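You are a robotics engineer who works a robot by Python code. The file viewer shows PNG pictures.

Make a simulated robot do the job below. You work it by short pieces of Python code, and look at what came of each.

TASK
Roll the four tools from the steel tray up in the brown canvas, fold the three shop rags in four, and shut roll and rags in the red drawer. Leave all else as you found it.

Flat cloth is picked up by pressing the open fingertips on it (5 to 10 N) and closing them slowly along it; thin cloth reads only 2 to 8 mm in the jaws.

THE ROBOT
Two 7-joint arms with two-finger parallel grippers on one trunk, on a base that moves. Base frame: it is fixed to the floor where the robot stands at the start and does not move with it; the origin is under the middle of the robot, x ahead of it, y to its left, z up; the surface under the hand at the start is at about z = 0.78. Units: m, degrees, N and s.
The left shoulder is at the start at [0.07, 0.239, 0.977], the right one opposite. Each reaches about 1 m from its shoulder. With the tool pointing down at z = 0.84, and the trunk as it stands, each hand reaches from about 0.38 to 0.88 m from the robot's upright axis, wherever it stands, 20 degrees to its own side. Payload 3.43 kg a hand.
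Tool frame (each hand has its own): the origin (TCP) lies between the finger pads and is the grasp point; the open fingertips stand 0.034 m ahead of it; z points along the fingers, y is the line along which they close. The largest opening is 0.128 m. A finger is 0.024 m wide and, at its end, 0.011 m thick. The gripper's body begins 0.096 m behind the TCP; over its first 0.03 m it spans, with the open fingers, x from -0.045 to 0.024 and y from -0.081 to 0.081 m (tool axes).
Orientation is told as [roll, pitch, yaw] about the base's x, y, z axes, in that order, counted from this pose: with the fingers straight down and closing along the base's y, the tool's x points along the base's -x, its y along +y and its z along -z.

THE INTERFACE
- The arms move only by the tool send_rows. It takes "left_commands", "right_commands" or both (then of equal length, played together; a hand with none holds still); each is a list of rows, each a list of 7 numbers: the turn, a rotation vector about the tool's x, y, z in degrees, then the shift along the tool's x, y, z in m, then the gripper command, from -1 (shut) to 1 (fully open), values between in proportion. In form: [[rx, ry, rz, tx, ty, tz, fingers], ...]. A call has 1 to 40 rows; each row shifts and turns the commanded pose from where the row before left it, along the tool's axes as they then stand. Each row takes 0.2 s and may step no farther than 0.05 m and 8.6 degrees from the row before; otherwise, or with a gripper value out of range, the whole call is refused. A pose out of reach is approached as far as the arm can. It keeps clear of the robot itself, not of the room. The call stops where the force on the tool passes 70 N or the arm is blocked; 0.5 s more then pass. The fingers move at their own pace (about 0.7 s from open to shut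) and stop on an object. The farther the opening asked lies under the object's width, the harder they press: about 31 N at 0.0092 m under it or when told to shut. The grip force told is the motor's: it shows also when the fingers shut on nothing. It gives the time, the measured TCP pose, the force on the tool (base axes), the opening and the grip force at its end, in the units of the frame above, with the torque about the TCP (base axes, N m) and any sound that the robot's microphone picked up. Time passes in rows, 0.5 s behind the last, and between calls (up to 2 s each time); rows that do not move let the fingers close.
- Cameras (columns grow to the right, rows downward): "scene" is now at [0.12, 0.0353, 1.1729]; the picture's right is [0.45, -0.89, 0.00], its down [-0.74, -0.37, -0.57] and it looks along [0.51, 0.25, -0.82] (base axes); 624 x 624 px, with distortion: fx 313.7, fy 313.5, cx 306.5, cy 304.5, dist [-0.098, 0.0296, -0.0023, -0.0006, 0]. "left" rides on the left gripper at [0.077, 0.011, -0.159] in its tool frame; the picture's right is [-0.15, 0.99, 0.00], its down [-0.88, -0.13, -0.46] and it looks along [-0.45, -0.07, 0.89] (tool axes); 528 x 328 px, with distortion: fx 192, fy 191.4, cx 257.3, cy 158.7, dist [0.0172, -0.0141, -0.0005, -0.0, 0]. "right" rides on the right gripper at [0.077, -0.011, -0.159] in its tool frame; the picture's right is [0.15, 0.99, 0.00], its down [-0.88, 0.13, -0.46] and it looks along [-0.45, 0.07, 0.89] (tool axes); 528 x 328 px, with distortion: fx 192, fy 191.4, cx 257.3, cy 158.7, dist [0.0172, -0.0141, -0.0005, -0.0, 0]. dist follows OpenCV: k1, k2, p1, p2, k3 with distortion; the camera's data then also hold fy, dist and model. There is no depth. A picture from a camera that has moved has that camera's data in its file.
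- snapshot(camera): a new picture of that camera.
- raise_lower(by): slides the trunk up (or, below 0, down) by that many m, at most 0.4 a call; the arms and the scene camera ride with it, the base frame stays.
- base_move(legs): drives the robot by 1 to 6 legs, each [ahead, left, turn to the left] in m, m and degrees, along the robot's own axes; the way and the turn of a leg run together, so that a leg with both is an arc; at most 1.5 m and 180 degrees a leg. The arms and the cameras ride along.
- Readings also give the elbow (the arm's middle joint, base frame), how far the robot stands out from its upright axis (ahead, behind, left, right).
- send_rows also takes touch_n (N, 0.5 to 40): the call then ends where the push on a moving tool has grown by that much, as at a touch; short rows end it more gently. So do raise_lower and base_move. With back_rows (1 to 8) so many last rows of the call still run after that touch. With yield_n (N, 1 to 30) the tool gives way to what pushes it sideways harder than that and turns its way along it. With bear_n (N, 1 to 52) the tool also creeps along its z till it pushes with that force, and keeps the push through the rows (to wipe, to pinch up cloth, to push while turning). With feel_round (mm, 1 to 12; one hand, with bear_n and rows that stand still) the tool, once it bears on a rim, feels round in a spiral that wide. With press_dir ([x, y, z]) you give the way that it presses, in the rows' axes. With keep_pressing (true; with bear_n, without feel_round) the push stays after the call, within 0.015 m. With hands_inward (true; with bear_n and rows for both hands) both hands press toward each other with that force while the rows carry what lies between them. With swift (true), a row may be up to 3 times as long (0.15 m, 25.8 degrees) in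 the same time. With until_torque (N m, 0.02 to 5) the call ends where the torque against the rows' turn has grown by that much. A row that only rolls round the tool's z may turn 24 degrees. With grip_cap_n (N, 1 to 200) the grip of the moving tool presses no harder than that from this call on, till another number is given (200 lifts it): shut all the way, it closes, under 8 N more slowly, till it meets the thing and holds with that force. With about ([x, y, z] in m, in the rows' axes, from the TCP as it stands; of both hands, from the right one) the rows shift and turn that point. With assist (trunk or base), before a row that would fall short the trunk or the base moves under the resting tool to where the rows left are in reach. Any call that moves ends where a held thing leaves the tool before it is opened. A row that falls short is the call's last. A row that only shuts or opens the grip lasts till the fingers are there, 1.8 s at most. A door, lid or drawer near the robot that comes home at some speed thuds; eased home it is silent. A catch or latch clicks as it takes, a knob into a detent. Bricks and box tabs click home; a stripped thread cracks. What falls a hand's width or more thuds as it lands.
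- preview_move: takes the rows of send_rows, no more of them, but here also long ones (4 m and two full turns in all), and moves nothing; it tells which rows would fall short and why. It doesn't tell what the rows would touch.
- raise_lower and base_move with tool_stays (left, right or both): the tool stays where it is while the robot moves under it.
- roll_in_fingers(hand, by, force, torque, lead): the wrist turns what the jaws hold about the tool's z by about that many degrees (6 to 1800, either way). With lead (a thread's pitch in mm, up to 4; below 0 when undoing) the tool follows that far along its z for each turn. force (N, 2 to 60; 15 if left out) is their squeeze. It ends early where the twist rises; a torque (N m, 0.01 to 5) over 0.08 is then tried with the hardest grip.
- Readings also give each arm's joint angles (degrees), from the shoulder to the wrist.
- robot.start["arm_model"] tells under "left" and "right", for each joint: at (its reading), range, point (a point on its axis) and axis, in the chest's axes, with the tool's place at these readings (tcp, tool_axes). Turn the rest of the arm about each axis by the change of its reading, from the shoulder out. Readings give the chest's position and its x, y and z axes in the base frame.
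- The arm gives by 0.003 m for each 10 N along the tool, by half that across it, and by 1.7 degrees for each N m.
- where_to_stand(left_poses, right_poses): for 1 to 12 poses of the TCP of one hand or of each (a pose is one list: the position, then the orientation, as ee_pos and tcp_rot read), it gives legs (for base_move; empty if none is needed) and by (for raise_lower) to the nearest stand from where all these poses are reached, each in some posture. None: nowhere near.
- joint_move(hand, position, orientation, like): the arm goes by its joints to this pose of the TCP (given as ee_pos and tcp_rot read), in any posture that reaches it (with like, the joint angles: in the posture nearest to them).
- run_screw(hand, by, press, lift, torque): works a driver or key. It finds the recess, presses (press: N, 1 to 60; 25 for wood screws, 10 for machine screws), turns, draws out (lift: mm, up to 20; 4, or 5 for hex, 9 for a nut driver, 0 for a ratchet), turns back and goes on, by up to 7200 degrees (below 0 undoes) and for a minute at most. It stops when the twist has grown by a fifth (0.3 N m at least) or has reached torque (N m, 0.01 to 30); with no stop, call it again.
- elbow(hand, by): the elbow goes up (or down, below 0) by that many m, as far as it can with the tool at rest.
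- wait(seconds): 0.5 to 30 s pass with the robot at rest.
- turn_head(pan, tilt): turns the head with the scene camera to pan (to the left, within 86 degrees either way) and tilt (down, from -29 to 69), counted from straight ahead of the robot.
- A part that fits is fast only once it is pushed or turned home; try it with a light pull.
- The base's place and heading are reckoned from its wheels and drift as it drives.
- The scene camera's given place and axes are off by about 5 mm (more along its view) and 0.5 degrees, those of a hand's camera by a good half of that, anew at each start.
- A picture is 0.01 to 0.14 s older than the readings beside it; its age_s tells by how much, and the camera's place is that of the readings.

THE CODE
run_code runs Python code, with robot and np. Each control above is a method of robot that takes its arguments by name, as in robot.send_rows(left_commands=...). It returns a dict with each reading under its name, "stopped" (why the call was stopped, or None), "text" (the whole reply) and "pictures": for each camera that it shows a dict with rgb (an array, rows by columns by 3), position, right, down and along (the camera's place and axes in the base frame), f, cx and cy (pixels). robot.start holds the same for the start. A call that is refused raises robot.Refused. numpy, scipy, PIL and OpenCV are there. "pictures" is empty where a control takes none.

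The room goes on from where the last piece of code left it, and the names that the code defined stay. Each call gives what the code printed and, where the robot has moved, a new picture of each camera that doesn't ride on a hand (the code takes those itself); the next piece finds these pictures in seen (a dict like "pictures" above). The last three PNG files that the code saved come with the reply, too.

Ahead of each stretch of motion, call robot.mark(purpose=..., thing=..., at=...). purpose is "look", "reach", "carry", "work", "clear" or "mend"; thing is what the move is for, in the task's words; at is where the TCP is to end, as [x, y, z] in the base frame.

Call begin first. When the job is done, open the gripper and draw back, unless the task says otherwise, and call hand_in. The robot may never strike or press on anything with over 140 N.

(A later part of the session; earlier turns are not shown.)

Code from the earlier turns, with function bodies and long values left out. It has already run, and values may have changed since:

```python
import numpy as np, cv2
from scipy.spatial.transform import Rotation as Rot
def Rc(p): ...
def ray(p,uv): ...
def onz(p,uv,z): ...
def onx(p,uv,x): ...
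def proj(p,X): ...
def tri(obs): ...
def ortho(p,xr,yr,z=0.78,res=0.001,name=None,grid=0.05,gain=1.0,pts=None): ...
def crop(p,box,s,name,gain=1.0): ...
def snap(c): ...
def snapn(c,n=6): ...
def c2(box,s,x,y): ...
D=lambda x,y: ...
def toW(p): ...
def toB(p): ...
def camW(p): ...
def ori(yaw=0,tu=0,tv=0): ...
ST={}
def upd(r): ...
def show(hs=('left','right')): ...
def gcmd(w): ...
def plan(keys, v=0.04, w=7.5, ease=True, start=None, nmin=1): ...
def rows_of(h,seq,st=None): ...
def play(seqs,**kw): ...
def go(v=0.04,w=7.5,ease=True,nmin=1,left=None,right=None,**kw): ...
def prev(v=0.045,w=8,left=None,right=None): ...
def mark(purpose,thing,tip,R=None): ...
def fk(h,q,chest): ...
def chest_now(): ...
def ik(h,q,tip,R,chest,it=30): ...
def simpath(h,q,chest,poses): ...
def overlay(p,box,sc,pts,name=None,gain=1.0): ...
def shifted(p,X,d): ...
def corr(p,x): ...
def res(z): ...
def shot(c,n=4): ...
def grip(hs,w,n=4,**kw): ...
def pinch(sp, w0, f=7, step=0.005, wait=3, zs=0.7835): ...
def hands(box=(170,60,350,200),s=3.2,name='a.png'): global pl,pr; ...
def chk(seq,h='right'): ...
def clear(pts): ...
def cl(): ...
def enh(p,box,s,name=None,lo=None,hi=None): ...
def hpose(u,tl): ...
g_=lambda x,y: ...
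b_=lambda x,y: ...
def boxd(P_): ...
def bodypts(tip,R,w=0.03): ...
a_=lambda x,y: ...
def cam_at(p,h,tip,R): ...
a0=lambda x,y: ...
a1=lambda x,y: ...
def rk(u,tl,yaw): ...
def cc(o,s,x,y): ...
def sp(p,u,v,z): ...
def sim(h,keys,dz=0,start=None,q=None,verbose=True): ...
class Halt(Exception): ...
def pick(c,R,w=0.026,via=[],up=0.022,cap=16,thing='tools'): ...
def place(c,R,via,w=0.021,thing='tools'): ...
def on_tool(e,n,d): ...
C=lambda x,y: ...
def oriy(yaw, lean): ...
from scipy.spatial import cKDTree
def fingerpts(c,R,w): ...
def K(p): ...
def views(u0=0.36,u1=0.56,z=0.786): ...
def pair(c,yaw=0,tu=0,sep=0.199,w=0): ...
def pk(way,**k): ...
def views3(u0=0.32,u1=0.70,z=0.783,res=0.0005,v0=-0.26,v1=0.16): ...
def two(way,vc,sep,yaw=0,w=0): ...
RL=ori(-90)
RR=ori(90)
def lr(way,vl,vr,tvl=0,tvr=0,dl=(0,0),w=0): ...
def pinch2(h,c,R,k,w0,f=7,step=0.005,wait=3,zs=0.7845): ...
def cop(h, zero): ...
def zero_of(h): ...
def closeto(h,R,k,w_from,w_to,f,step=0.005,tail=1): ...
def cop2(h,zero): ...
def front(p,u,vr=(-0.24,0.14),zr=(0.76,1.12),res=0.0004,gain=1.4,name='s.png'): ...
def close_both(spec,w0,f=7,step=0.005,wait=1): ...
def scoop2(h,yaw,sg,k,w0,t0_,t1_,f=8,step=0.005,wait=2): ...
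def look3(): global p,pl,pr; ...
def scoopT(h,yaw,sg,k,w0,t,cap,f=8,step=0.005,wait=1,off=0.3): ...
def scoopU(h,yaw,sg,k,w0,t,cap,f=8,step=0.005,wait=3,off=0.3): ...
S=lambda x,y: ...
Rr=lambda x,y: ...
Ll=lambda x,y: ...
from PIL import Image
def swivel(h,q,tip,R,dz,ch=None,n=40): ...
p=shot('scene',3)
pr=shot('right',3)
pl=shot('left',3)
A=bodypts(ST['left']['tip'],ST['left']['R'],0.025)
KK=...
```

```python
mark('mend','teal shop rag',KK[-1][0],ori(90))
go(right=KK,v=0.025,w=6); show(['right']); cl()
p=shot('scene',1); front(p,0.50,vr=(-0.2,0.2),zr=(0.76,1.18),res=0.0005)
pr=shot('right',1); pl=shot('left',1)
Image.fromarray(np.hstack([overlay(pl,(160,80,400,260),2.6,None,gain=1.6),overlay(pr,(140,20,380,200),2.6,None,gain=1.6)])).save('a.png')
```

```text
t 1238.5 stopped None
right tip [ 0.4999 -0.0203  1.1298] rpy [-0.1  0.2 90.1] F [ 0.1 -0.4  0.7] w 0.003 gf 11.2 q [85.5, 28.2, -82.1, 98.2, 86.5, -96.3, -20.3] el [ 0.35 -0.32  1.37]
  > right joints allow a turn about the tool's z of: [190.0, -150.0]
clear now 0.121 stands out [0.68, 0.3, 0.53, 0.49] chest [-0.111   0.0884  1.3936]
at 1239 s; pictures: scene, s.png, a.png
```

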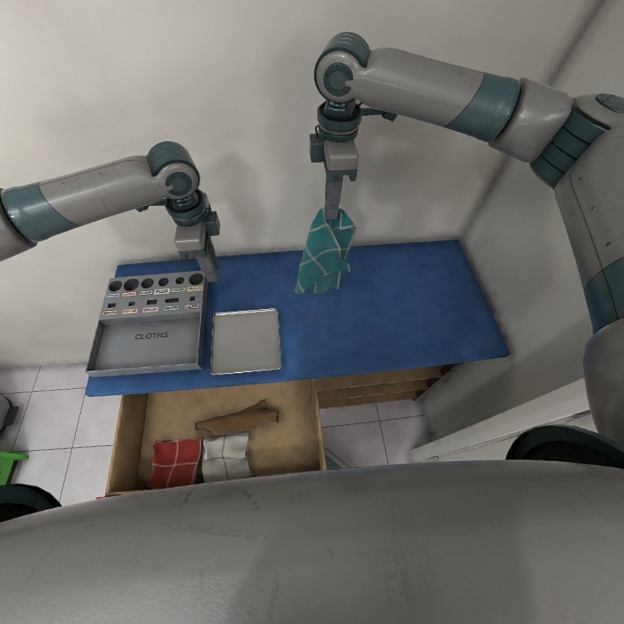

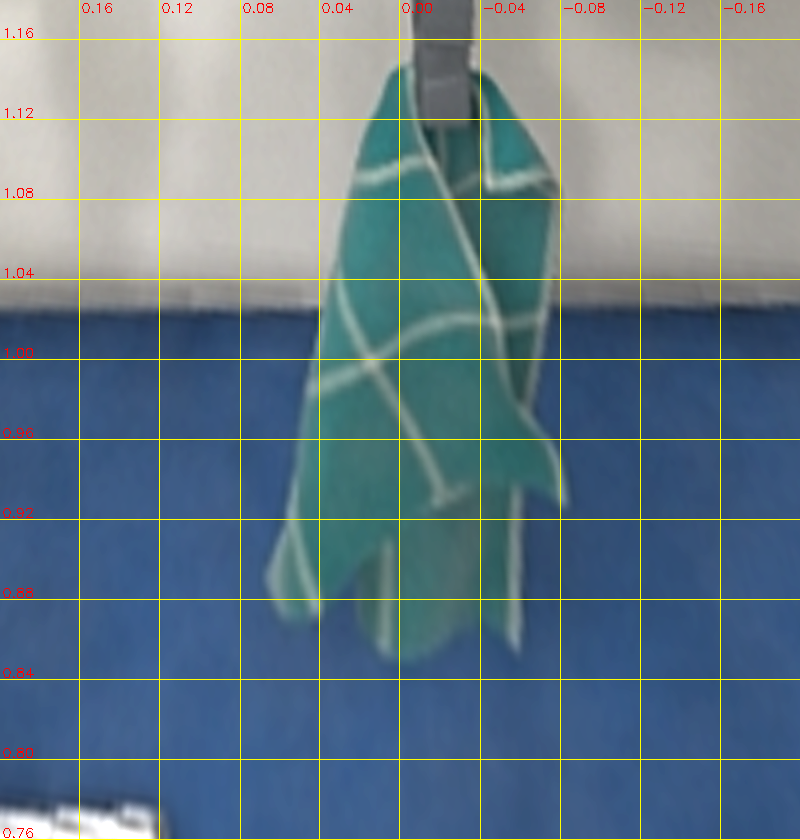

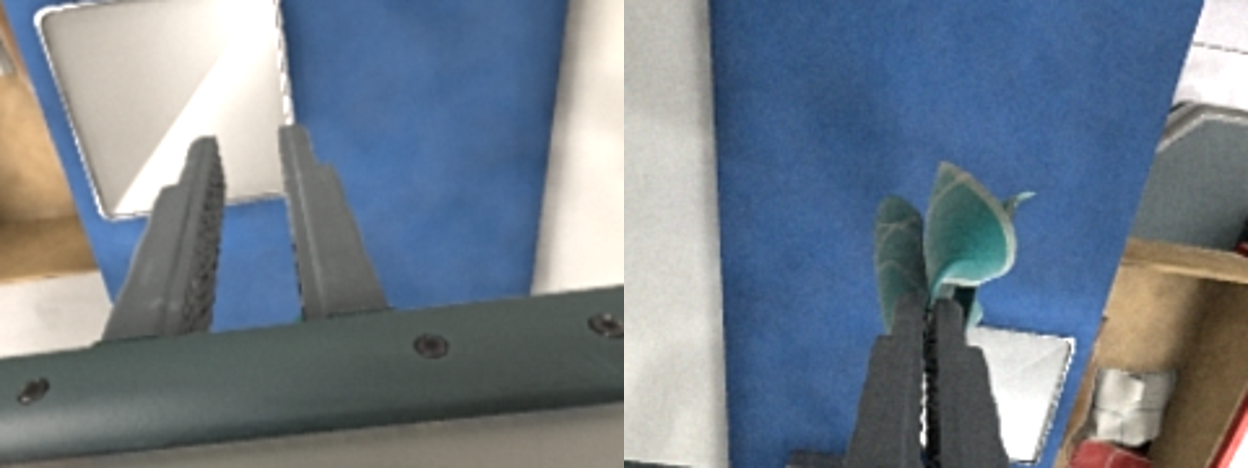

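```python
K1=[([0.478,0.04,1.16],ori(25),0)]
K2=[([0.49,0.01,1.02],ori(25),0),([0.515,-0.05,0.955],ori(25),0),([0.55,-0.135,0.87],ori(25),0),([0.575,-0.195,0.812],ori(25),0)]
q,_=sim('right',K1)
sim('right',K2,dz=-0.11,start=(np.array([0.478,0.04,1.05]),ori(25),0),q=q)
mark('mend','teal shop rag',K2[-1][0],ori(25))
go(right=K1,v=0.02,w=6)
r=robot.raise_lower(by=-0.11); upd(r); show(['right'])
go(right=K2,v=0.022); show(['left','right']); cl()
p=shot('scene',3); pr=shot('right',3)
ortho(p,(0.34,0.68),(-0.26,0.16),z=0.785,res=0.00045,grid=0.02,gain=1.5,name='s.png')
ortho(pr,(0.34,0.68),(-0.26,0.16),z=0.785,res=0.00045,grid=0.02,gain=1.5,name='a.png')
```

```text
right [0.478 0.04  1.16 ] clear 0.126 err 0.000 [ 87.  21. -80.  98.  88. -99.  51.] [ 0.37 -0.28  1.38]
right [0.49 0.01 1.02] clear 0.137 err 0.000 [ 85.  25. -81.  98.  86. -97.  48.] [ 0.36 -0.3   1.25]
right [ 0.515 -0.05   0.955] clear 0.109 err 0.000 [ 80.  30. -84.  95.  81. -92.  39.] [ 0.34 -0.34  1.22]
right [ 0.55  -0.135  0.87 ] clear 0.082 err 0.000 [ 74.  35. -86.  85.  77. -84.  25.] [ 0.31 -0.37  1.18]
right [ 0.575 -0.195  0.812] clear 0.073 err 0.000 [ 70.  36. -86.  74.  76. -78.  14.] [ 0.3  -0.38  1.16]
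t 1244.1 stopped None
right tip [0.4776 0.0401 1.0511] rpy [ 0.1  0.1 25.2] F [0.3 0.1 0.3] w 0.003 gf 10.5 q [87.3, 21.7, -80.1, 98.4, 88.7, -99.0, 51.5] el [ 0.36 -0.28  1.27]
t 1248.9 stopped None
left tip [0.4654 0.2463 0.899 ] rpy [  0.   -0.3 -90. ] F [0.2 0.2 0.1] w 0.0239 gf 0.0 q [74.2, 35.0, -85.3, 104.1, 76.3, -88.5, -21.7] el [0.31 0.55 1.19]
right tip [ 0.5746 -0.1947  0.8107] rpy [ 0.  -0.1 24.7] F [ 0.9 -0.1  0.8] w 0.003 gf 10.4 q [70.0, 36.8, -86.3, 75.2, 76.3, -77.6, 15.0] el [ 0.3  -0.38  1.16]
  > right joints allow a turn about the tool's z of: [160.0, -180.0]
clear now 0.070 stands out [0.74, 0.3, 0.53, 0.55] chest [-0.1116  0.0876  1.2837]
at 1249 s; pictures: scene, s.png, a.png
```

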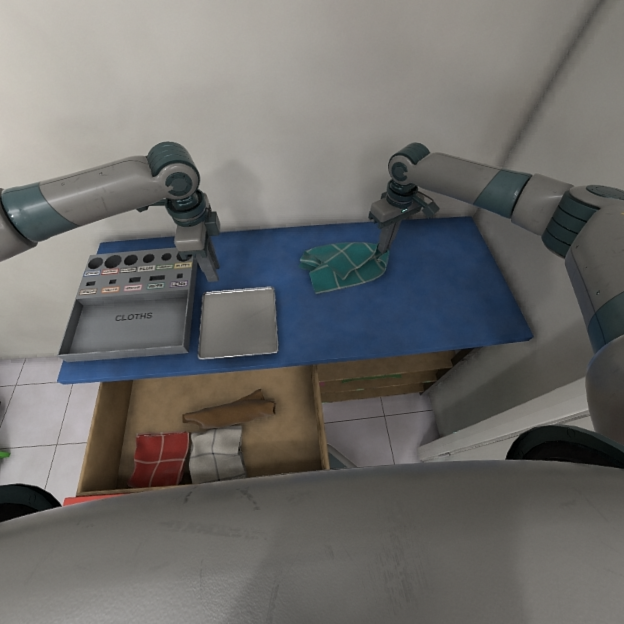

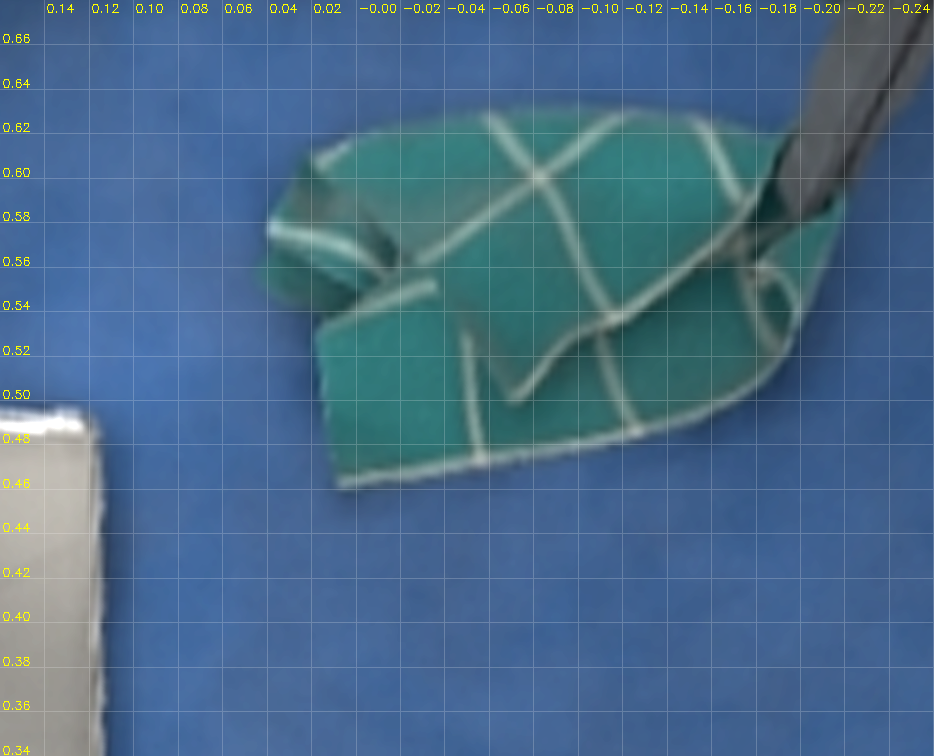

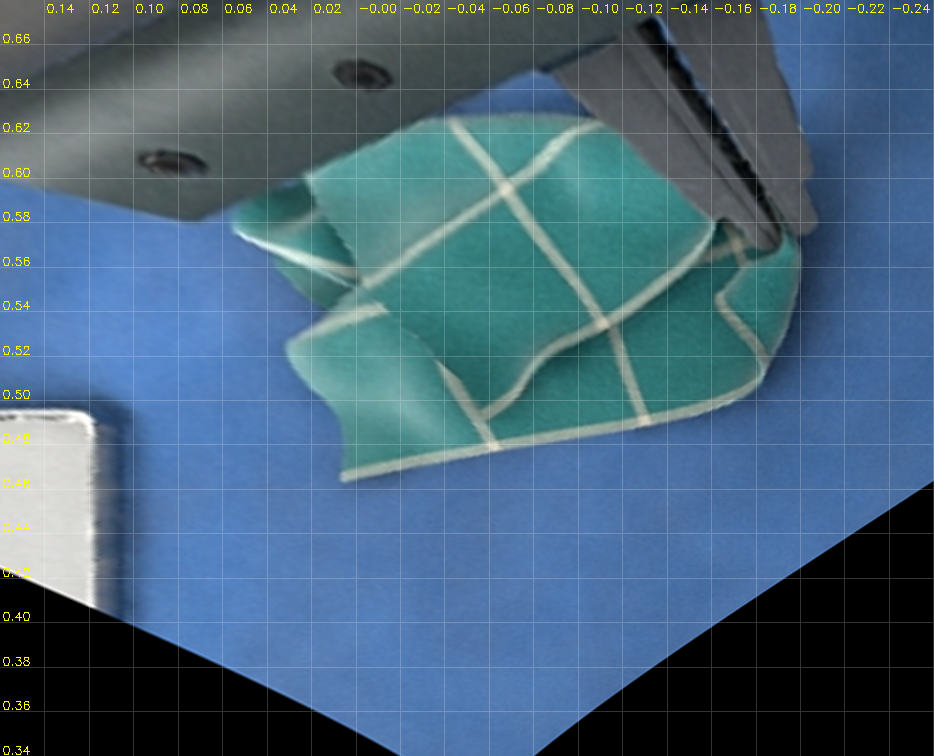

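```python
cs=lambda x,y:(0.68-y*0.00045,0.16-x*0.00045)
def trio(a,b,z=0.785):
    A=np.r_[cs(*a),z]; B=np.r_[cs(*b),z]
    return tri([(p,proj(p,A)[0]),(pr,proj(pr,B)[0])])
for a,b in [((514,403),(483,416)),((615,317),(605,324)),((560,343),(545,357)),((538,177),(506,188)),((418,262),(362,287)),((745,205),(712,228))]:
    print(trio(a,b))
TL=np.array([0.517,-0.070,0.783])
for yl,lean in ((-47,0),(-47,12),(-55,12)):
    x=ori(yl)[:,0]; RLc=Rot.from_rotvec(np.radians(lean)*ori(yl)[:,1]).as_matrix()@ori(yl)
    if RLc[:,2]@x>0: RLc=Rot.from_rotvec(-np.radians(lean)*ori(yl)[:,1]).as_matrix()@ori(yl)
    for yr,tu,tv,z in ((25,0,0,0.811),(25,-5,12,0.811),(60,-5,12,0.811),(90,-5,12,0.811),(60,-5,12,0.83)):
        print(yl,lean,yr,tu,tv,z,round(cKDTree(bodypts(TL,RLc,0.045)).query(bodypts(np.array([0.575,-0.195,z]),ori(yr,tu,tv),0.0))[0].min(),3))
sim('right',[([0.575,-0.195,0.815],ori(60,-5,12),0)]); sim('left',[([0.5,0.0,0.85],ori(-60),0.045),(TL,ori(-47),0.045)])
```

```text
(array([ 0.4924, -0.0681,  0.7963]), [array([-0.4, -0.5]), array([-0. , -1.4])])
(array([ 0.5335, -0.1153,  0.7901]), [array([-0., -0.]), array([-0. , -0.1])])
(array([ 0.5193, -0.0903,  0.7928]), [array([0.1, 0.2]), array([0. , 0.4])])
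(array([ 0.5893, -0.0788,  0.7987]), [array([-0.1, -0.2]), array([ 0. , -0.4])])
(array([ 0.5465, -0.0249,  0.8051]), [array([-0.1, -0.1]), array([ 0. , -0.3])])
(array([ 0.5708, -0.1677,  0.8054]), [array([-0., -0.]), array([-0., -0.])])
-47 0 25 0 0 0.811 0.003
-47 0 25 -5 12 0.811 0.032
-47 0 60 -5 12 0.811 0.026
-47 0 90 -5 12 0.811 0.027
-47 0 60 -5 12 0.83 0.026
-47 12 25 0 0 0.811 0.034
-47 12 25 -5 12 0.811 0.066
-47 12 60 -5 12 0.811 0.06
-47 12 90 -5 12 0.811 0.061
-47 12 60 -5 12 0.83 0.064
-55 12 25 0 0 0.811 0.039
-55 12 25 -5 12 0.811 0.071
-55 12 60 -5 12 0.811 0.064
-55 12 90 -5 12 0.811 0.072
-55 12 60 -5 12 0.83 0.068
right [ 0.575 -0.195  0.815] clear 0.062 err 0.000 [ 69.  37. -82.  65.  90. -77. -34.] [ 0.3  -0.38  1.15]
left [0.5  0.   0.85] clear 0.160 err 0.000 [ 71.   1. -85.  73.  70. -88.  11.] [0.36 0.31 1.14]
left [ 0.517 -0.07   0.783] clear 0.143 err 0.000 [ 66. -12. -86.  48.  67. -81.  14.] [0.33 0.2  1.12]
at 1249 s; pictures: none, as the robot has not moved
```

```python
C=np.array([0.4924,-0.0681]); e=np.array([0.70,-0.714]); n_out=np.array([-0.714,-0.70])
c=C+0.019*e-(0.0225-0.005)*n_out; print(c)
RLc=ori(-46); RRc=ori(50,-5,12)
KL=[([0.485,0.10,0.885],ori(-72),0.035),([c[0]-0.002,c[1]+0.01,0.845],ori(-49),0.045),([c[0],c[1],0.812],RLc,0.045)]
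KR=[([0.575,-0.195,0.811],ori(38,-3,7),0),([0.575,-0.195,0.811],RRc,0),([0.575,-0.195,0.811],RRc,0)]
prev(left=KL,right=KR)
mark('mend','teal shop rag',[c[0],c[1],0.783],RLc)
go(left=KL,right=KR,v=0.03); show(['left','right']); cl()
p=shot('scene',3); pl=shot('left',3); pr=shot('right',3)
crop(pl,(160,50,380,210),5,'a.png',1.5)
a=ortho(pl,(0.44,0.60),(-0.16,0.02),z=0.795,res=0.0003,grid=0.02,gain=1.5); b=ortho(p,(0.44,0.60),(-0.16,0.02),z=0.795,res=0.0003,grid=0.02,gain=1.5)
Image.fromarray(np.hstack([a,b])).save('b.png')
```

```text
[ 0.5182 -0.0694]
8 rows: every row is in reach
t 1252.7 stopped None
left tip [ 0.518  -0.0698  0.8118] rpy [  0.   -0.2 -46.4] F [ 0.3 -0.1  0. ] w 0.046 gf 0.0 q [68.4, -10.7, -85.8, 53.2, 67.8, -83.4, 17.6] el [0.34 0.22 1.13]
right tip [ 0.5748 -0.1947  0.8108] rpy [12.  -6.2 49.3] F [ 0.9 -0.1  1. ] w 0.003 gf 10.4 q [67.5, 37.2, -80.6, 65.8, 89.0, -77.4, -23.9] el [ 0.29 -0.38  1.15]
  > left joints allow a turn about the tool's z of: [190.0, -160.0]
  > right joints allow a turn about the tool's z of: [190.0, -140.0]
clear now 0.064 stands out [0.77, 0.3, 0.31, 0.55] chest [-0.1113  0.0857  1.2842]
at 1253 s; pictures: scene, a.png, b.png
```

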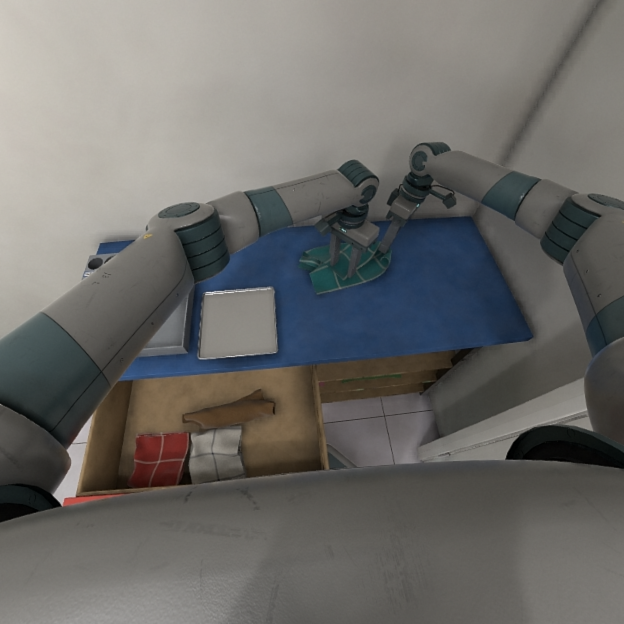

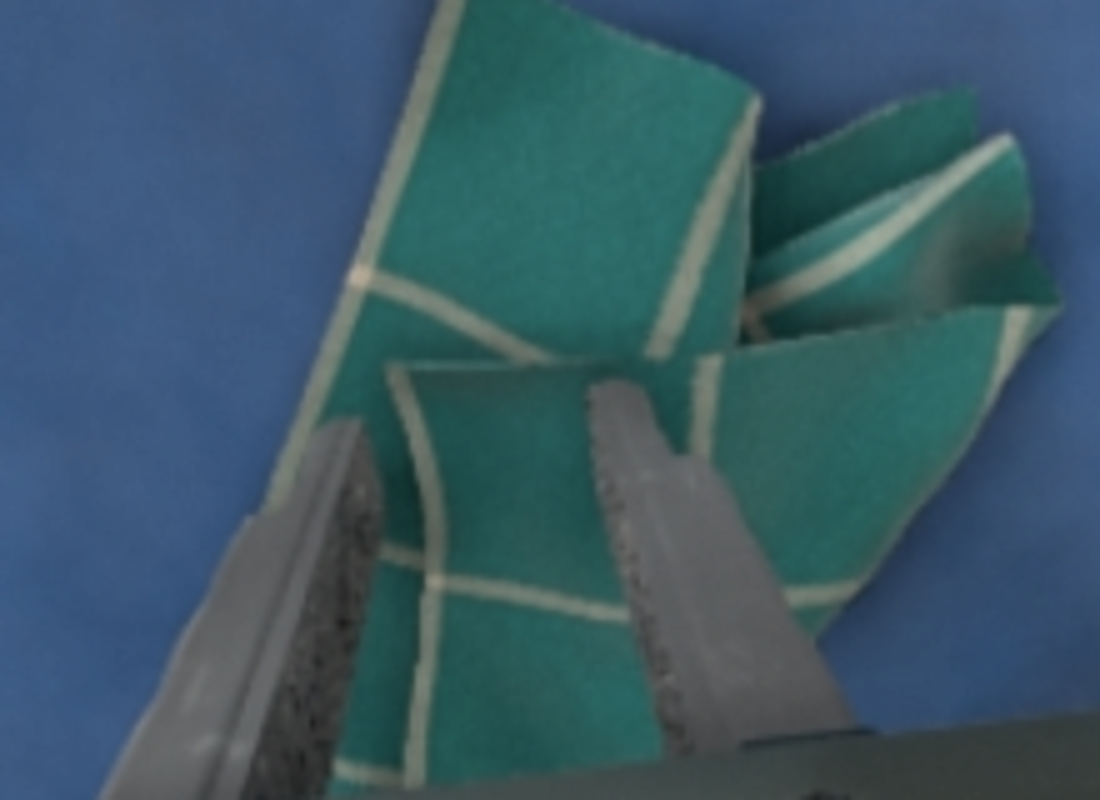

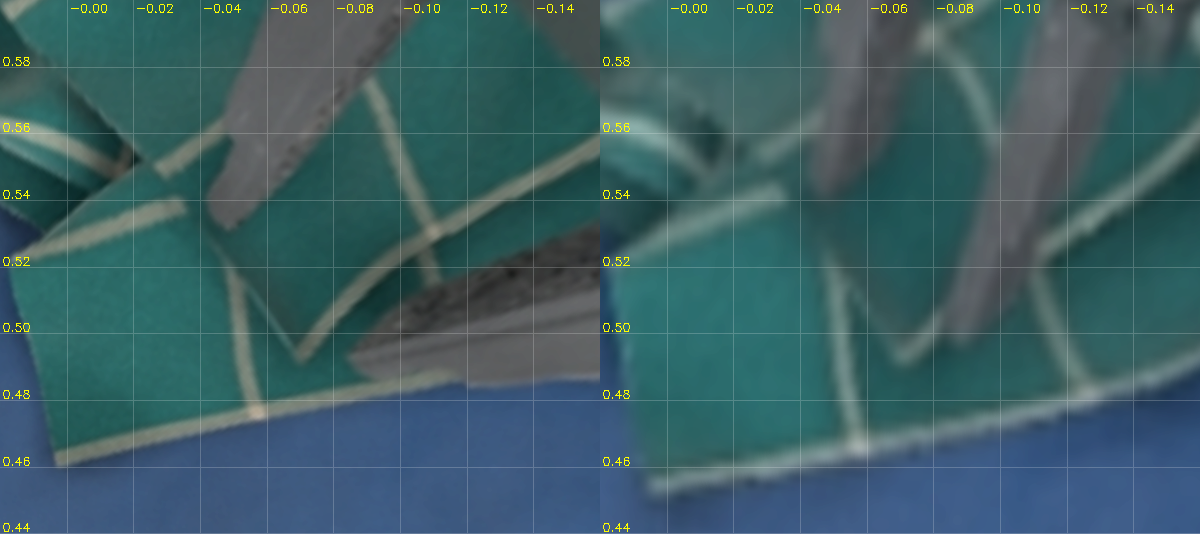

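```python
c2_=c+0.005*e+0.001*(-n_out); RLc=ori(-46,-0.5,-0.5); TL=np.r_[c2_,0.7855]
go(left=[(TL+[0,0,0.006],RLc,0.045)],v=0.012); ZL=zero_of('left')
play({'left':[(TL+[0,0,0.003],RLc,0.045)]+[(TL,RLc,0.045)]*4},bear_n=6); show(['left']); print(cop2('left',ZL))
pl=shot('left',3); pr=shot('right',3); p=shot('scene',3)
crop(pl,(160,50,380,210),5,'a.png',1.5); crop(pr,(220,60,460,220),4.5,'b.png',1.5)
```

```text
t 1255.7 stopped None
left tip [ 0.5222 -0.0727  0.7846] rpy [ -0.9   0.  -46. ] F [-0.2 -1.1  2.7] w 0.0456 gf 0.1 q [66.4, -12.8, -85.7, 46.6, 67.3, -80.7, 13.9] el [0.33 0.2  1.12]
  > left joints allow a turn about the tool's z of: [180.0, -170.0]
(0.028, array([-0.3, -1.5,  1.3]))
at 1256 s; pictures: scene, a.png, b.png
```

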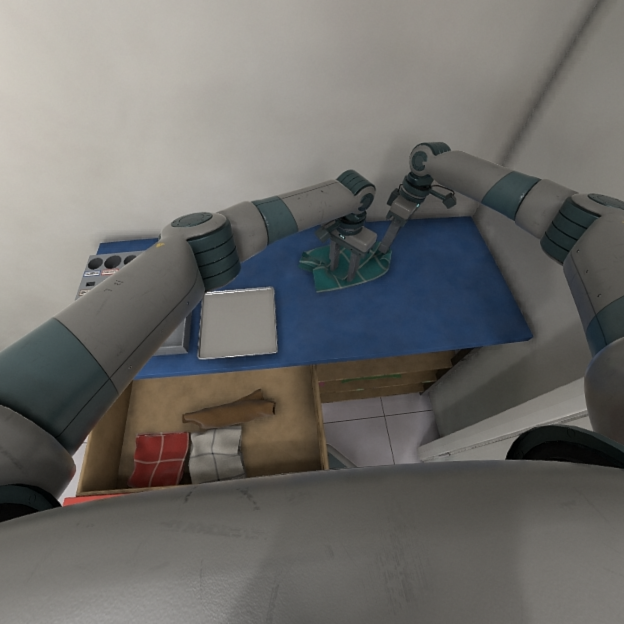

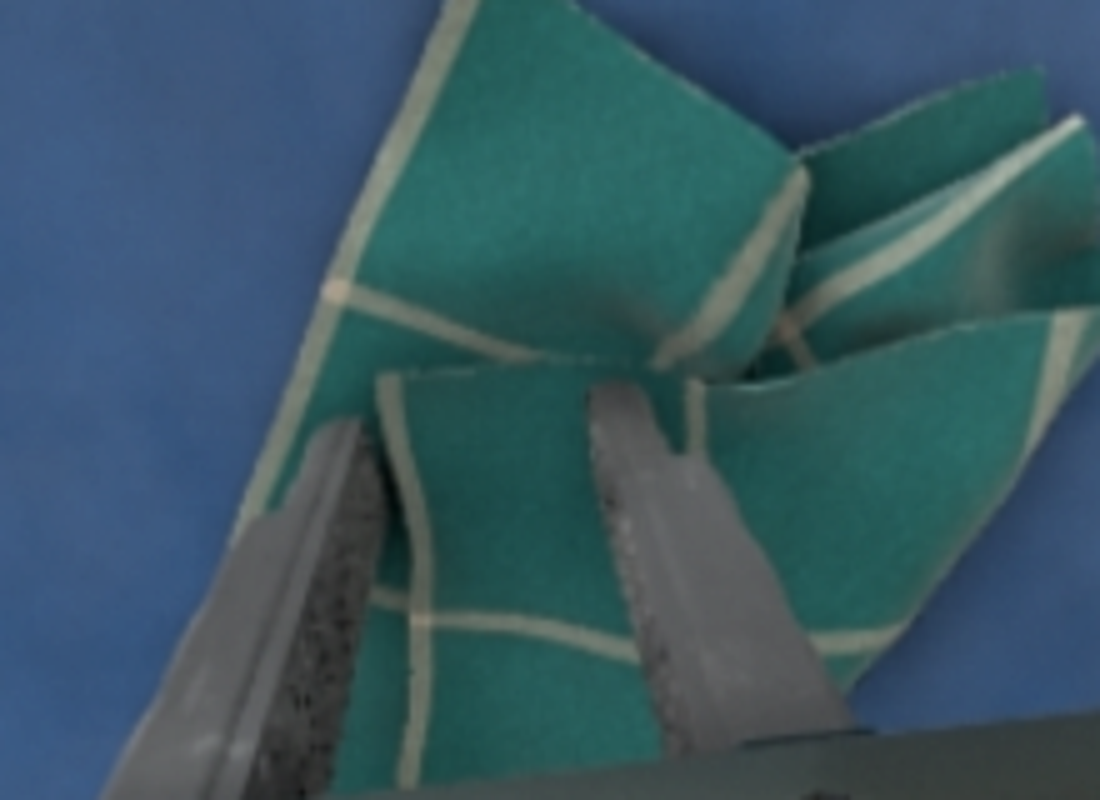

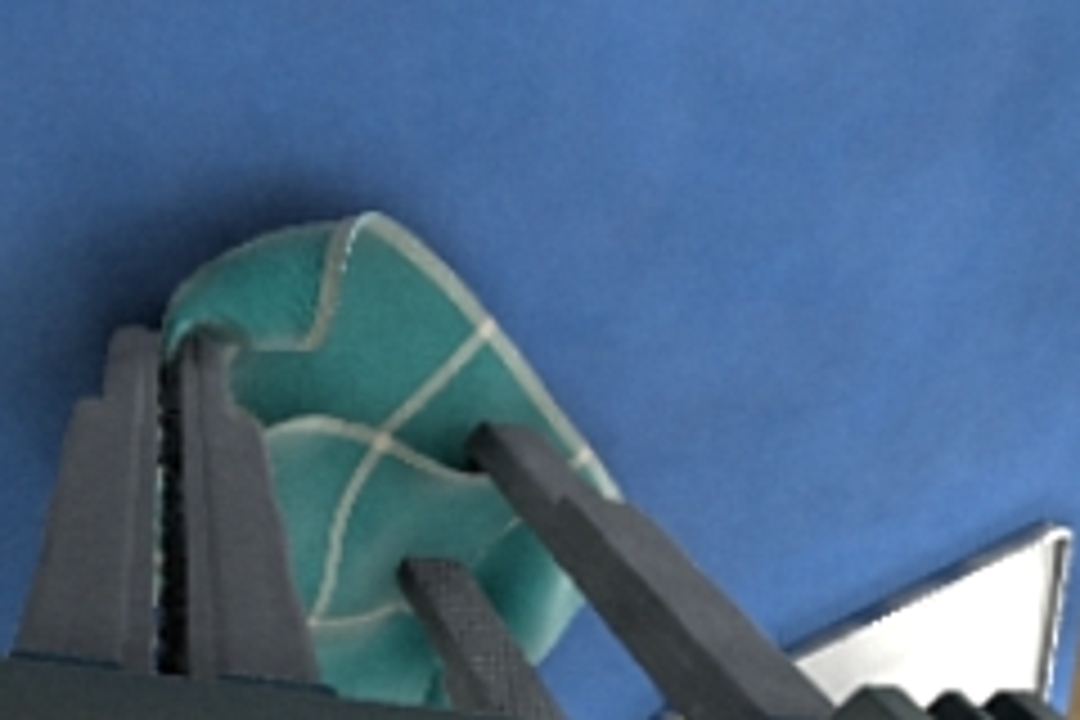

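```python
mark('mend','teal shop rag',[0.536,-0.059,0.784],RLc)
close_both({'left':(ori(-46,0.2,0.2),1)},0.045,f=6,wait=2)
pl=shot('left',3); pr=shot('right',3)
crop(pl,(160,50,380,210),5,'a.png',1.5); crop(pr,(220,60,460,220),4.5,'b.png',1.5)
```

```text
t 1258.5 stopped None
left tip [ 0.5359 -0.0607  0.7838] rpy [  0.2  -0.1 -45.9] F [-1.8 -3.6  6.1] w 0.0023 gf 30.9 q [66.7, -12.6, -85.5, 44.8, 66.7, -80.4, 12.2] el [0.33 0.21 1.12]
  > left joints allow a turn about the tool's z of: [180.0, -170.0]
at 1258 s; pictures: scene, a.png, b.png
```

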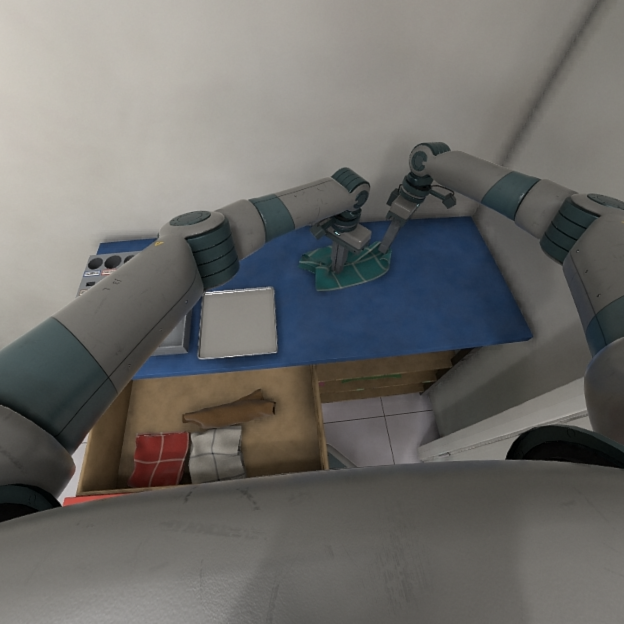

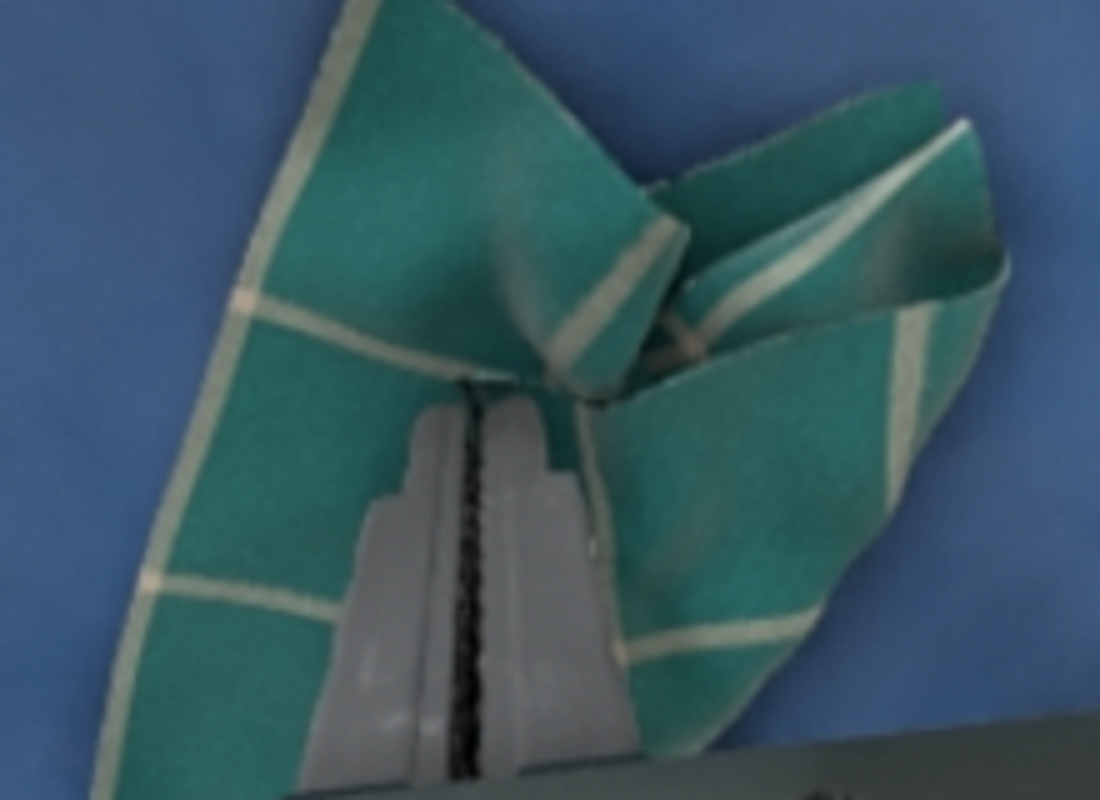

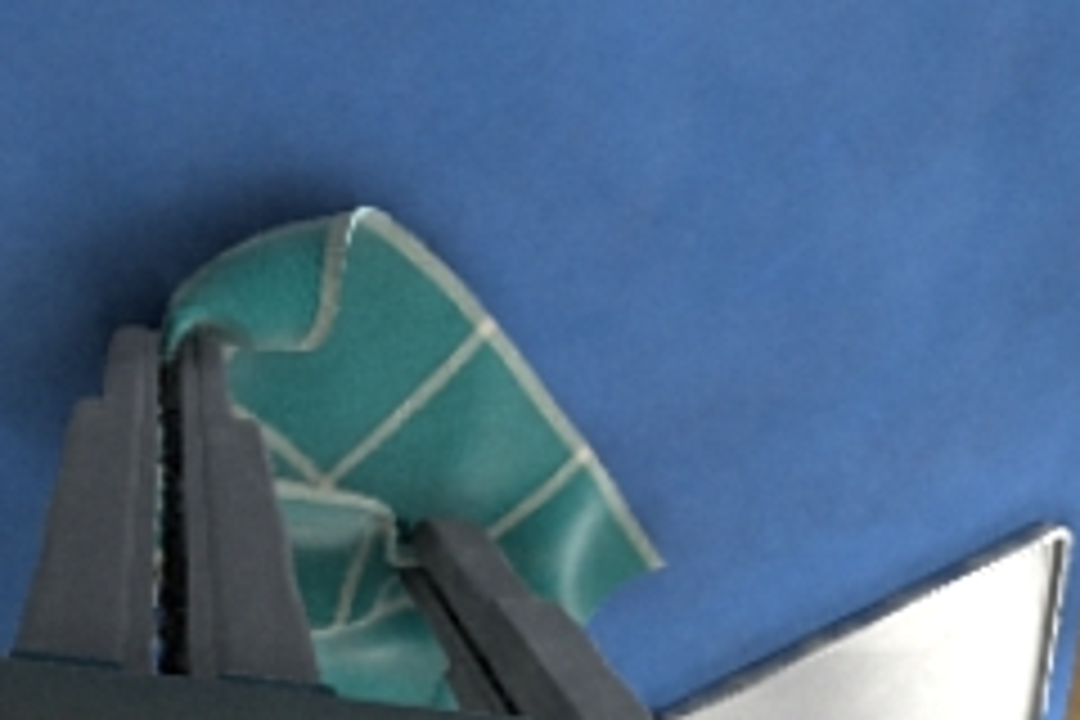

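```python
KL=[([0.533,-0.048,0.825],ori(-52),0),([0.52,0.005,0.93],ori(-75),0),([0.50,0.066,1.06],RL,0)]
KR=[([0.570,-0.188,0.835],ori(56,-4,11),0),([0.545,-0.160,0.93],ori(76,-2,5),0),([0.50,-0.113,1.06],RR,0)]
for a,b in zip(KL,KR): print(round(np.linalg.norm(np.array(a[0])-b[0]),3),round(cKDTree(bodypts(np.array(a[0]),a[1],0.0)).query(bodypts(np.array(b[0]),b[1],0.0))[0].min(),3))
prev(left=KL,right=KR); sim('right',KR)
mark('mend','teal shop rag',KL[-1][0],RL)
go(left=KL,right=KR,v=0.022,w=6); show(['left','right']); cl()
p=shot('scene',1); front(p,0.50)
pl=shot('left',1); pr=shot('right',1)
Image.fromarray(np.hstack([overlay(pl,(200,70,320,170),5,None,gain=1.7),overlay(pr,(200,70,320,170),5,None,gain=1.6)])).save('a.png')
```

```text
0.145 0.026
0.167 0.055
0.179 0.075
8 rows: every row is in reach
right [ 0.57  -0.188  0.835] clear 0.061 err 0.000 [ 69.  38. -81.  71.  87. -78. -25.] [ 0.29 -0.39  1.16]
right [ 0.545 -0.16   0.93 ] clear 0.056 err 0.000 [ 77.  40. -82.  87.  85. -87. -30.] [ 0.3  -0.4   1.21]
right [ 0.5   -0.113  1.06 ] clear 0.055 err 0.000 [ 89.  38. -81. 100.  90. -99. -28.] [ 0.31 -0.39  1.28]
t 1262.2 stopped None
left tip [0.498  0.0638 1.0591] rpy [  0.3  -0.4 -90.1] F [  0.3 -10.2   0.9] w 0.0023 gf 30.8 q [88.9, 11.1, -80.4, 87.5, 88.1, -98.7, -14.4] el [0.38 0.38 1.28]
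right tip [ 0.4992 -0.1082  1.0598] rpy [-0.3 -0.5 90.3] F [ 0.5 10.9 -0.2] w 0.003 gf 10.5 q [89.3, 38.5, -80.9, 101.0, 90.8, -98.0, -27.5] el [ 0.31 -0.39  1.28]
  > left joints allow a turn about the tool's z of: [150.0, -190.0]
  > right joints allow a turn about the tool's z of: [200.0, -140.0]
clear now 0.066 stands out [0.68, 0.3, 0.36, 0.56] chest [-0.1113  0.0866  1.2814]
at 1263 s; pictures: scene, s.png, a.png
```

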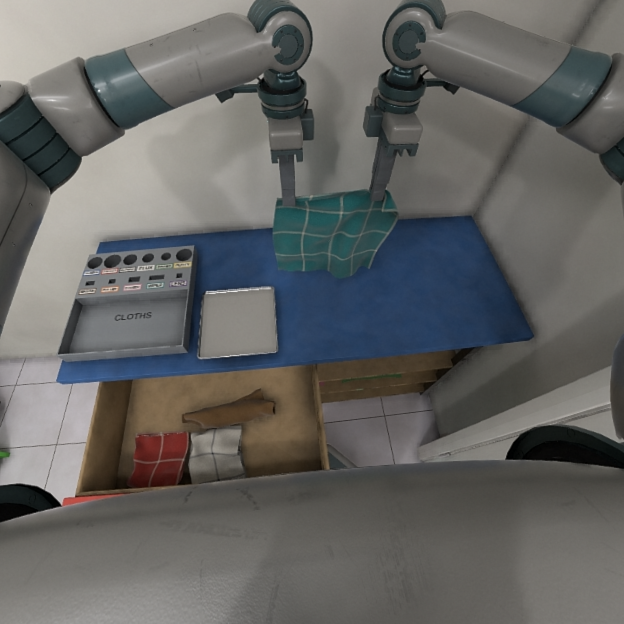

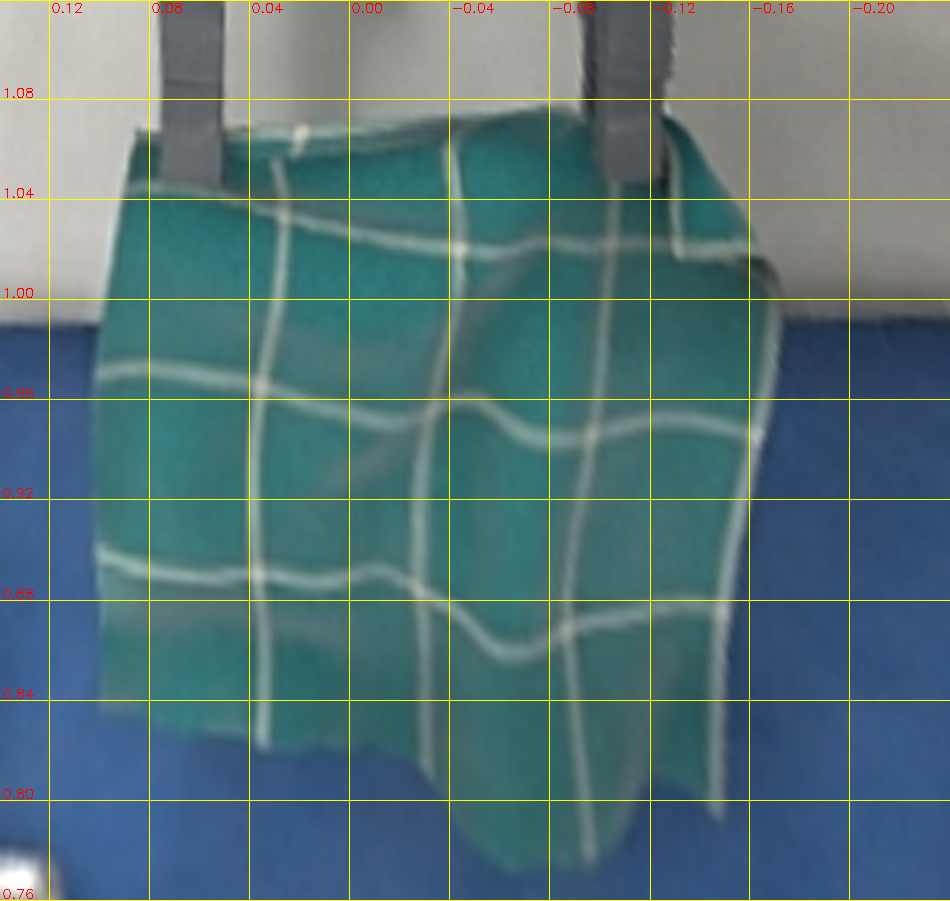

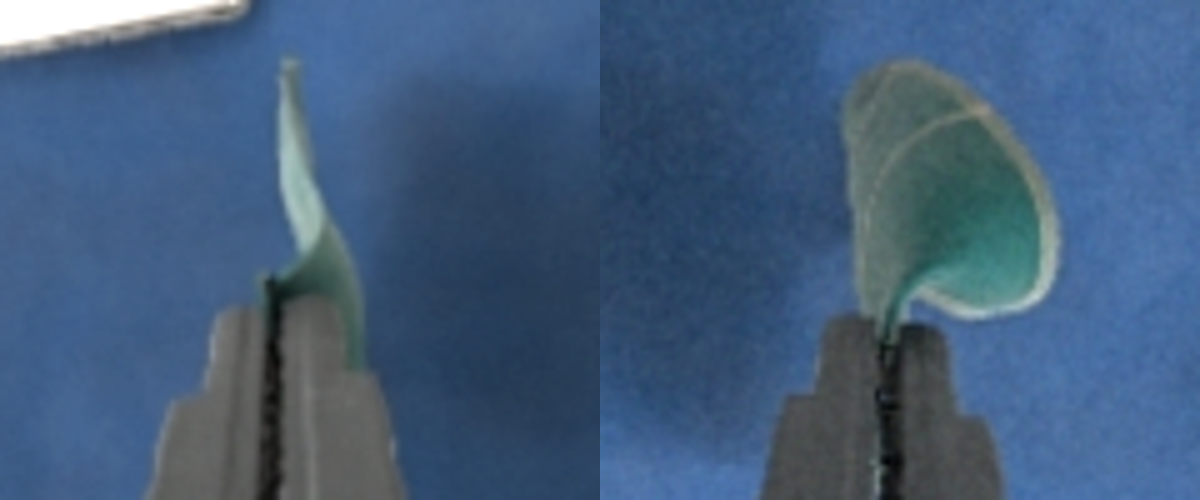

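```python
way=[(0.56,1.066,0),(0.62,1.055,0),(0.622,1.005,0),(0.575,0.988,-1),(0.50,0.93,-5),(0.43,0.862,-10),(0.392,0.82,-13),(0.366,0.806,-15)]
KL=[([0.505,0.058,1.06],RL,0)]+[([u+0.008*(z<0.9),0.049,z-0.010*(z>0.85)],RL,0) for (u,z,tu) in way]
KR=[([0.505,-0.110,1.06],RR,0)]+[([u-0.008*(z<0.9),-0.118,z+0.002],ori(90,tu,0),0) for (u,z,tu) in way]
sim('right',KR)
mark('mend','teal shop rag',KL[-1][0],RL)
go(left=KL[:3],right=KR[:3],v=0.018); show(['left','right'])
p=shot('scene',1); front(p,0.62)
```

```text
right [ 0.505 -0.11   1.06 ] clear 0.073 err 0.000 [ 89.  37. -81.  99.  91. -98. -28.] [ 0.32 -0.39  1.28]
right [ 0.56  -0.118  1.068] clear 0.083 err 0.000 [ 90.  34. -82.  86.  90. -99. -37.] [ 0.33 -0.36  1.29]
right [ 0.62  -0.118  1.057] clear 0.040 err 0.000 [ 90.  28. -83.  70.  87. -97. -47.] [ 0.35 -0.32  1.29]
right [ 0.622 -0.118  1.007] clear 0.038 err 0.000 [ 87.  28. -84.  70.  85. -93. -48.] [ 0.35 -0.32  1.26]
right [ 0.575 -0.118  0.99 ] clear 0.059 err 0.000 [ 85.  32. -84.  82.  86. -93. -40.] [ 0.34 -0.35  1.25]
right [ 0.5   -0.118  0.932] clear 0.076 err 0.000 [ 79.  37. -86.  94.  85. -91. -33.] [ 0.31 -0.38  1.21]
right [ 0.422 -0.118  0.864] clear 0.054 err 0.000 [ 72.  40. -88. 102.  84. -88. -27.] [ 0.29 -0.4   1.18]
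right [ 0.384 -0.118  0.822] clear 0.047 err 0.000 [ 68.  41. -90. 104.  82. -86. -26.] [ 0.28 -0.41  1.15]
right [ 0.358 -0.118  0.808] clear 0.042 err 0.000 [ 67.  41. -91. 106.  82. -85. -24.] [ 0.27 -0.41  1.14]
t 1265.0 stopped None
left tip [0.6201 0.0496 1.0449] rpy [ -0.2   0.1 -90.2] F [-0.3 -6.7  1.3] w 0.0023 gf 31.4 q [89.6, -0.9, -81.3, 51.2, 84.1, -96.4, -38.9] el [0.38 0.29 1.28]
right tip [ 0.6201 -0.1195  1.0573] rpy [ 0.5  0.2 90.1] F [ 0.5  7.  -0.7] w 0.003 gf 10.8 q [90.3, 27.9, -82.2, 70.7, 87.5, -97.9, -47.1] el [ 0.35 -0.32  1.29]
  > left joints allow a turn about the tool's z of: [130.0, -210.0]
  > right joints allow a turn about the tool's z of: [220.0, -120.0]
at 1265 s; pictures: scene, s.png
```

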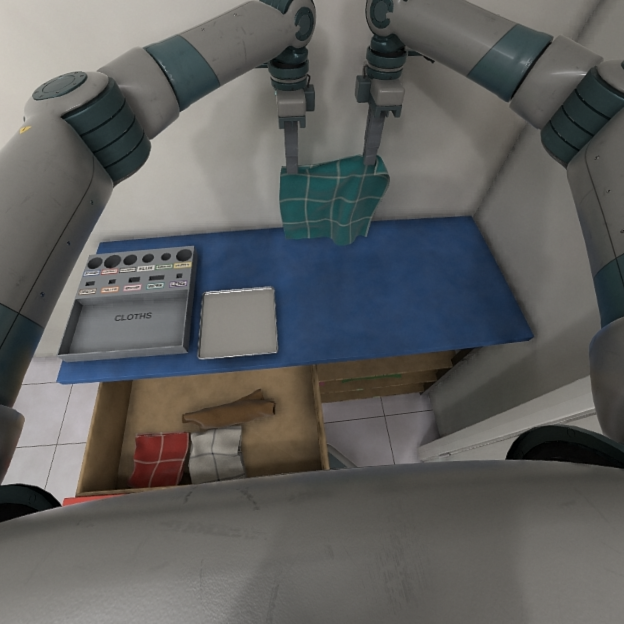

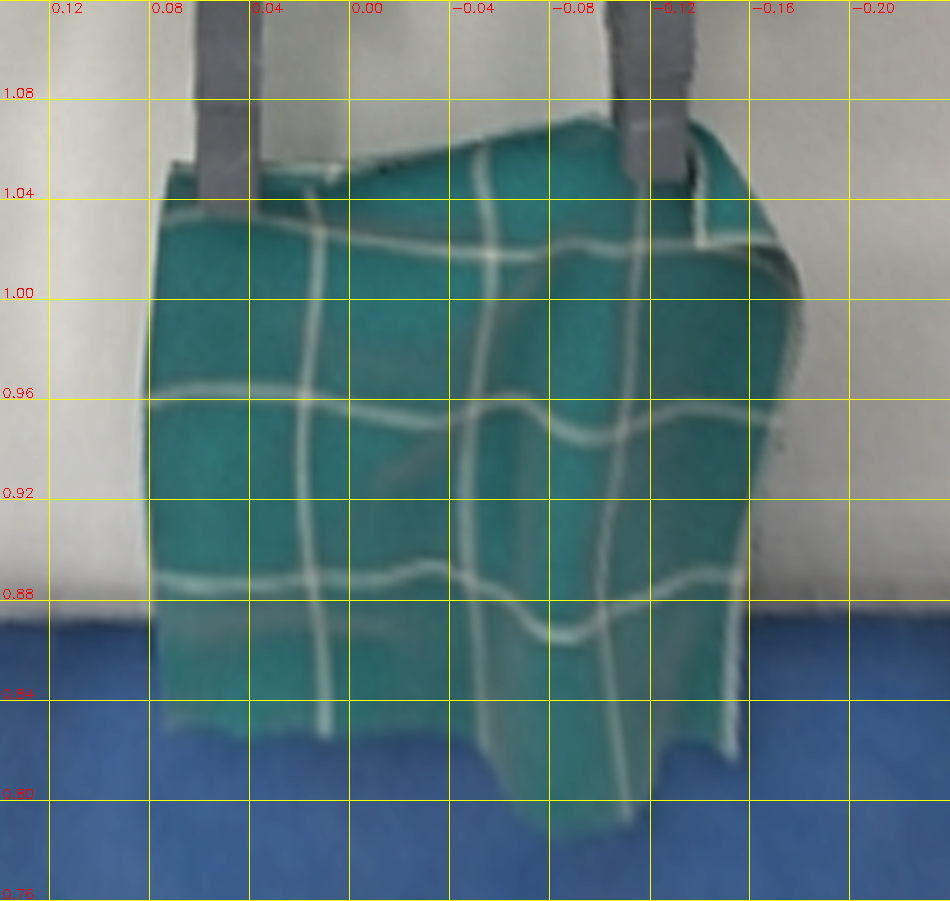

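```python
way=[(0.622,1.03,0),(0.622,0.985,0),(0.578,0.968,-1),(0.508,0.915,-5),(0.445,0.856,-9),(0.41,0.82,-11),(0.382,0.806,-13)]
KL=[([u-0.002,0.048,z+0.004*(z>0.85)],RL,0) for (u,z,tu) in way]
KR=[([u+0.002,-0.110,z-0.004*(z>0.85)],ori(90,tu,0),0) for (u,z,tu) in way]
mark('mend','teal shop rag',KL[-1][0],RL)
go(left=KL,right=KR,v=0.02); show(['left','right']); cl()
p=shot('scene',3); pl=shot('left'); pr=shot('right'); views3(0.30,0.68,0.783,0.0005,-0.26,0.16)
```

```text
t 1269.8 stopped None
left tip [0.381  0.0518 0.8045] rpy [  0.    0.7 -89.8] F [ 0.5 -0.8  0. ] w 0.0023 gf 31.2 q [67.0, 11.5, -93.9, 99.4, 66.1, -86.2, -0.6] el [0.34 0.38 1.12]
right tip [ 0.3857 -0.1135  0.8041] rpy [12.7  0.4 89.8] F [1.  1.  0.5] w 0.003 gf 10.5 q [66.7, 39.6, -90.6, 102.8, 80.0, -84.9, -25.7] el [ 0.28 -0.4   1.14]
  > left joints allow a turn about the tool's z of: [180.0, -190.0]
  > right joints allow a turn about the tool's z of: [200.0, -140.0]
clear now 0.051 stands out [0.62, 0.3, 0.35, 0.56] chest [-0.1121  0.0867  1.2841]
at 1270 s; pictures: scene, s.png, a.png
```

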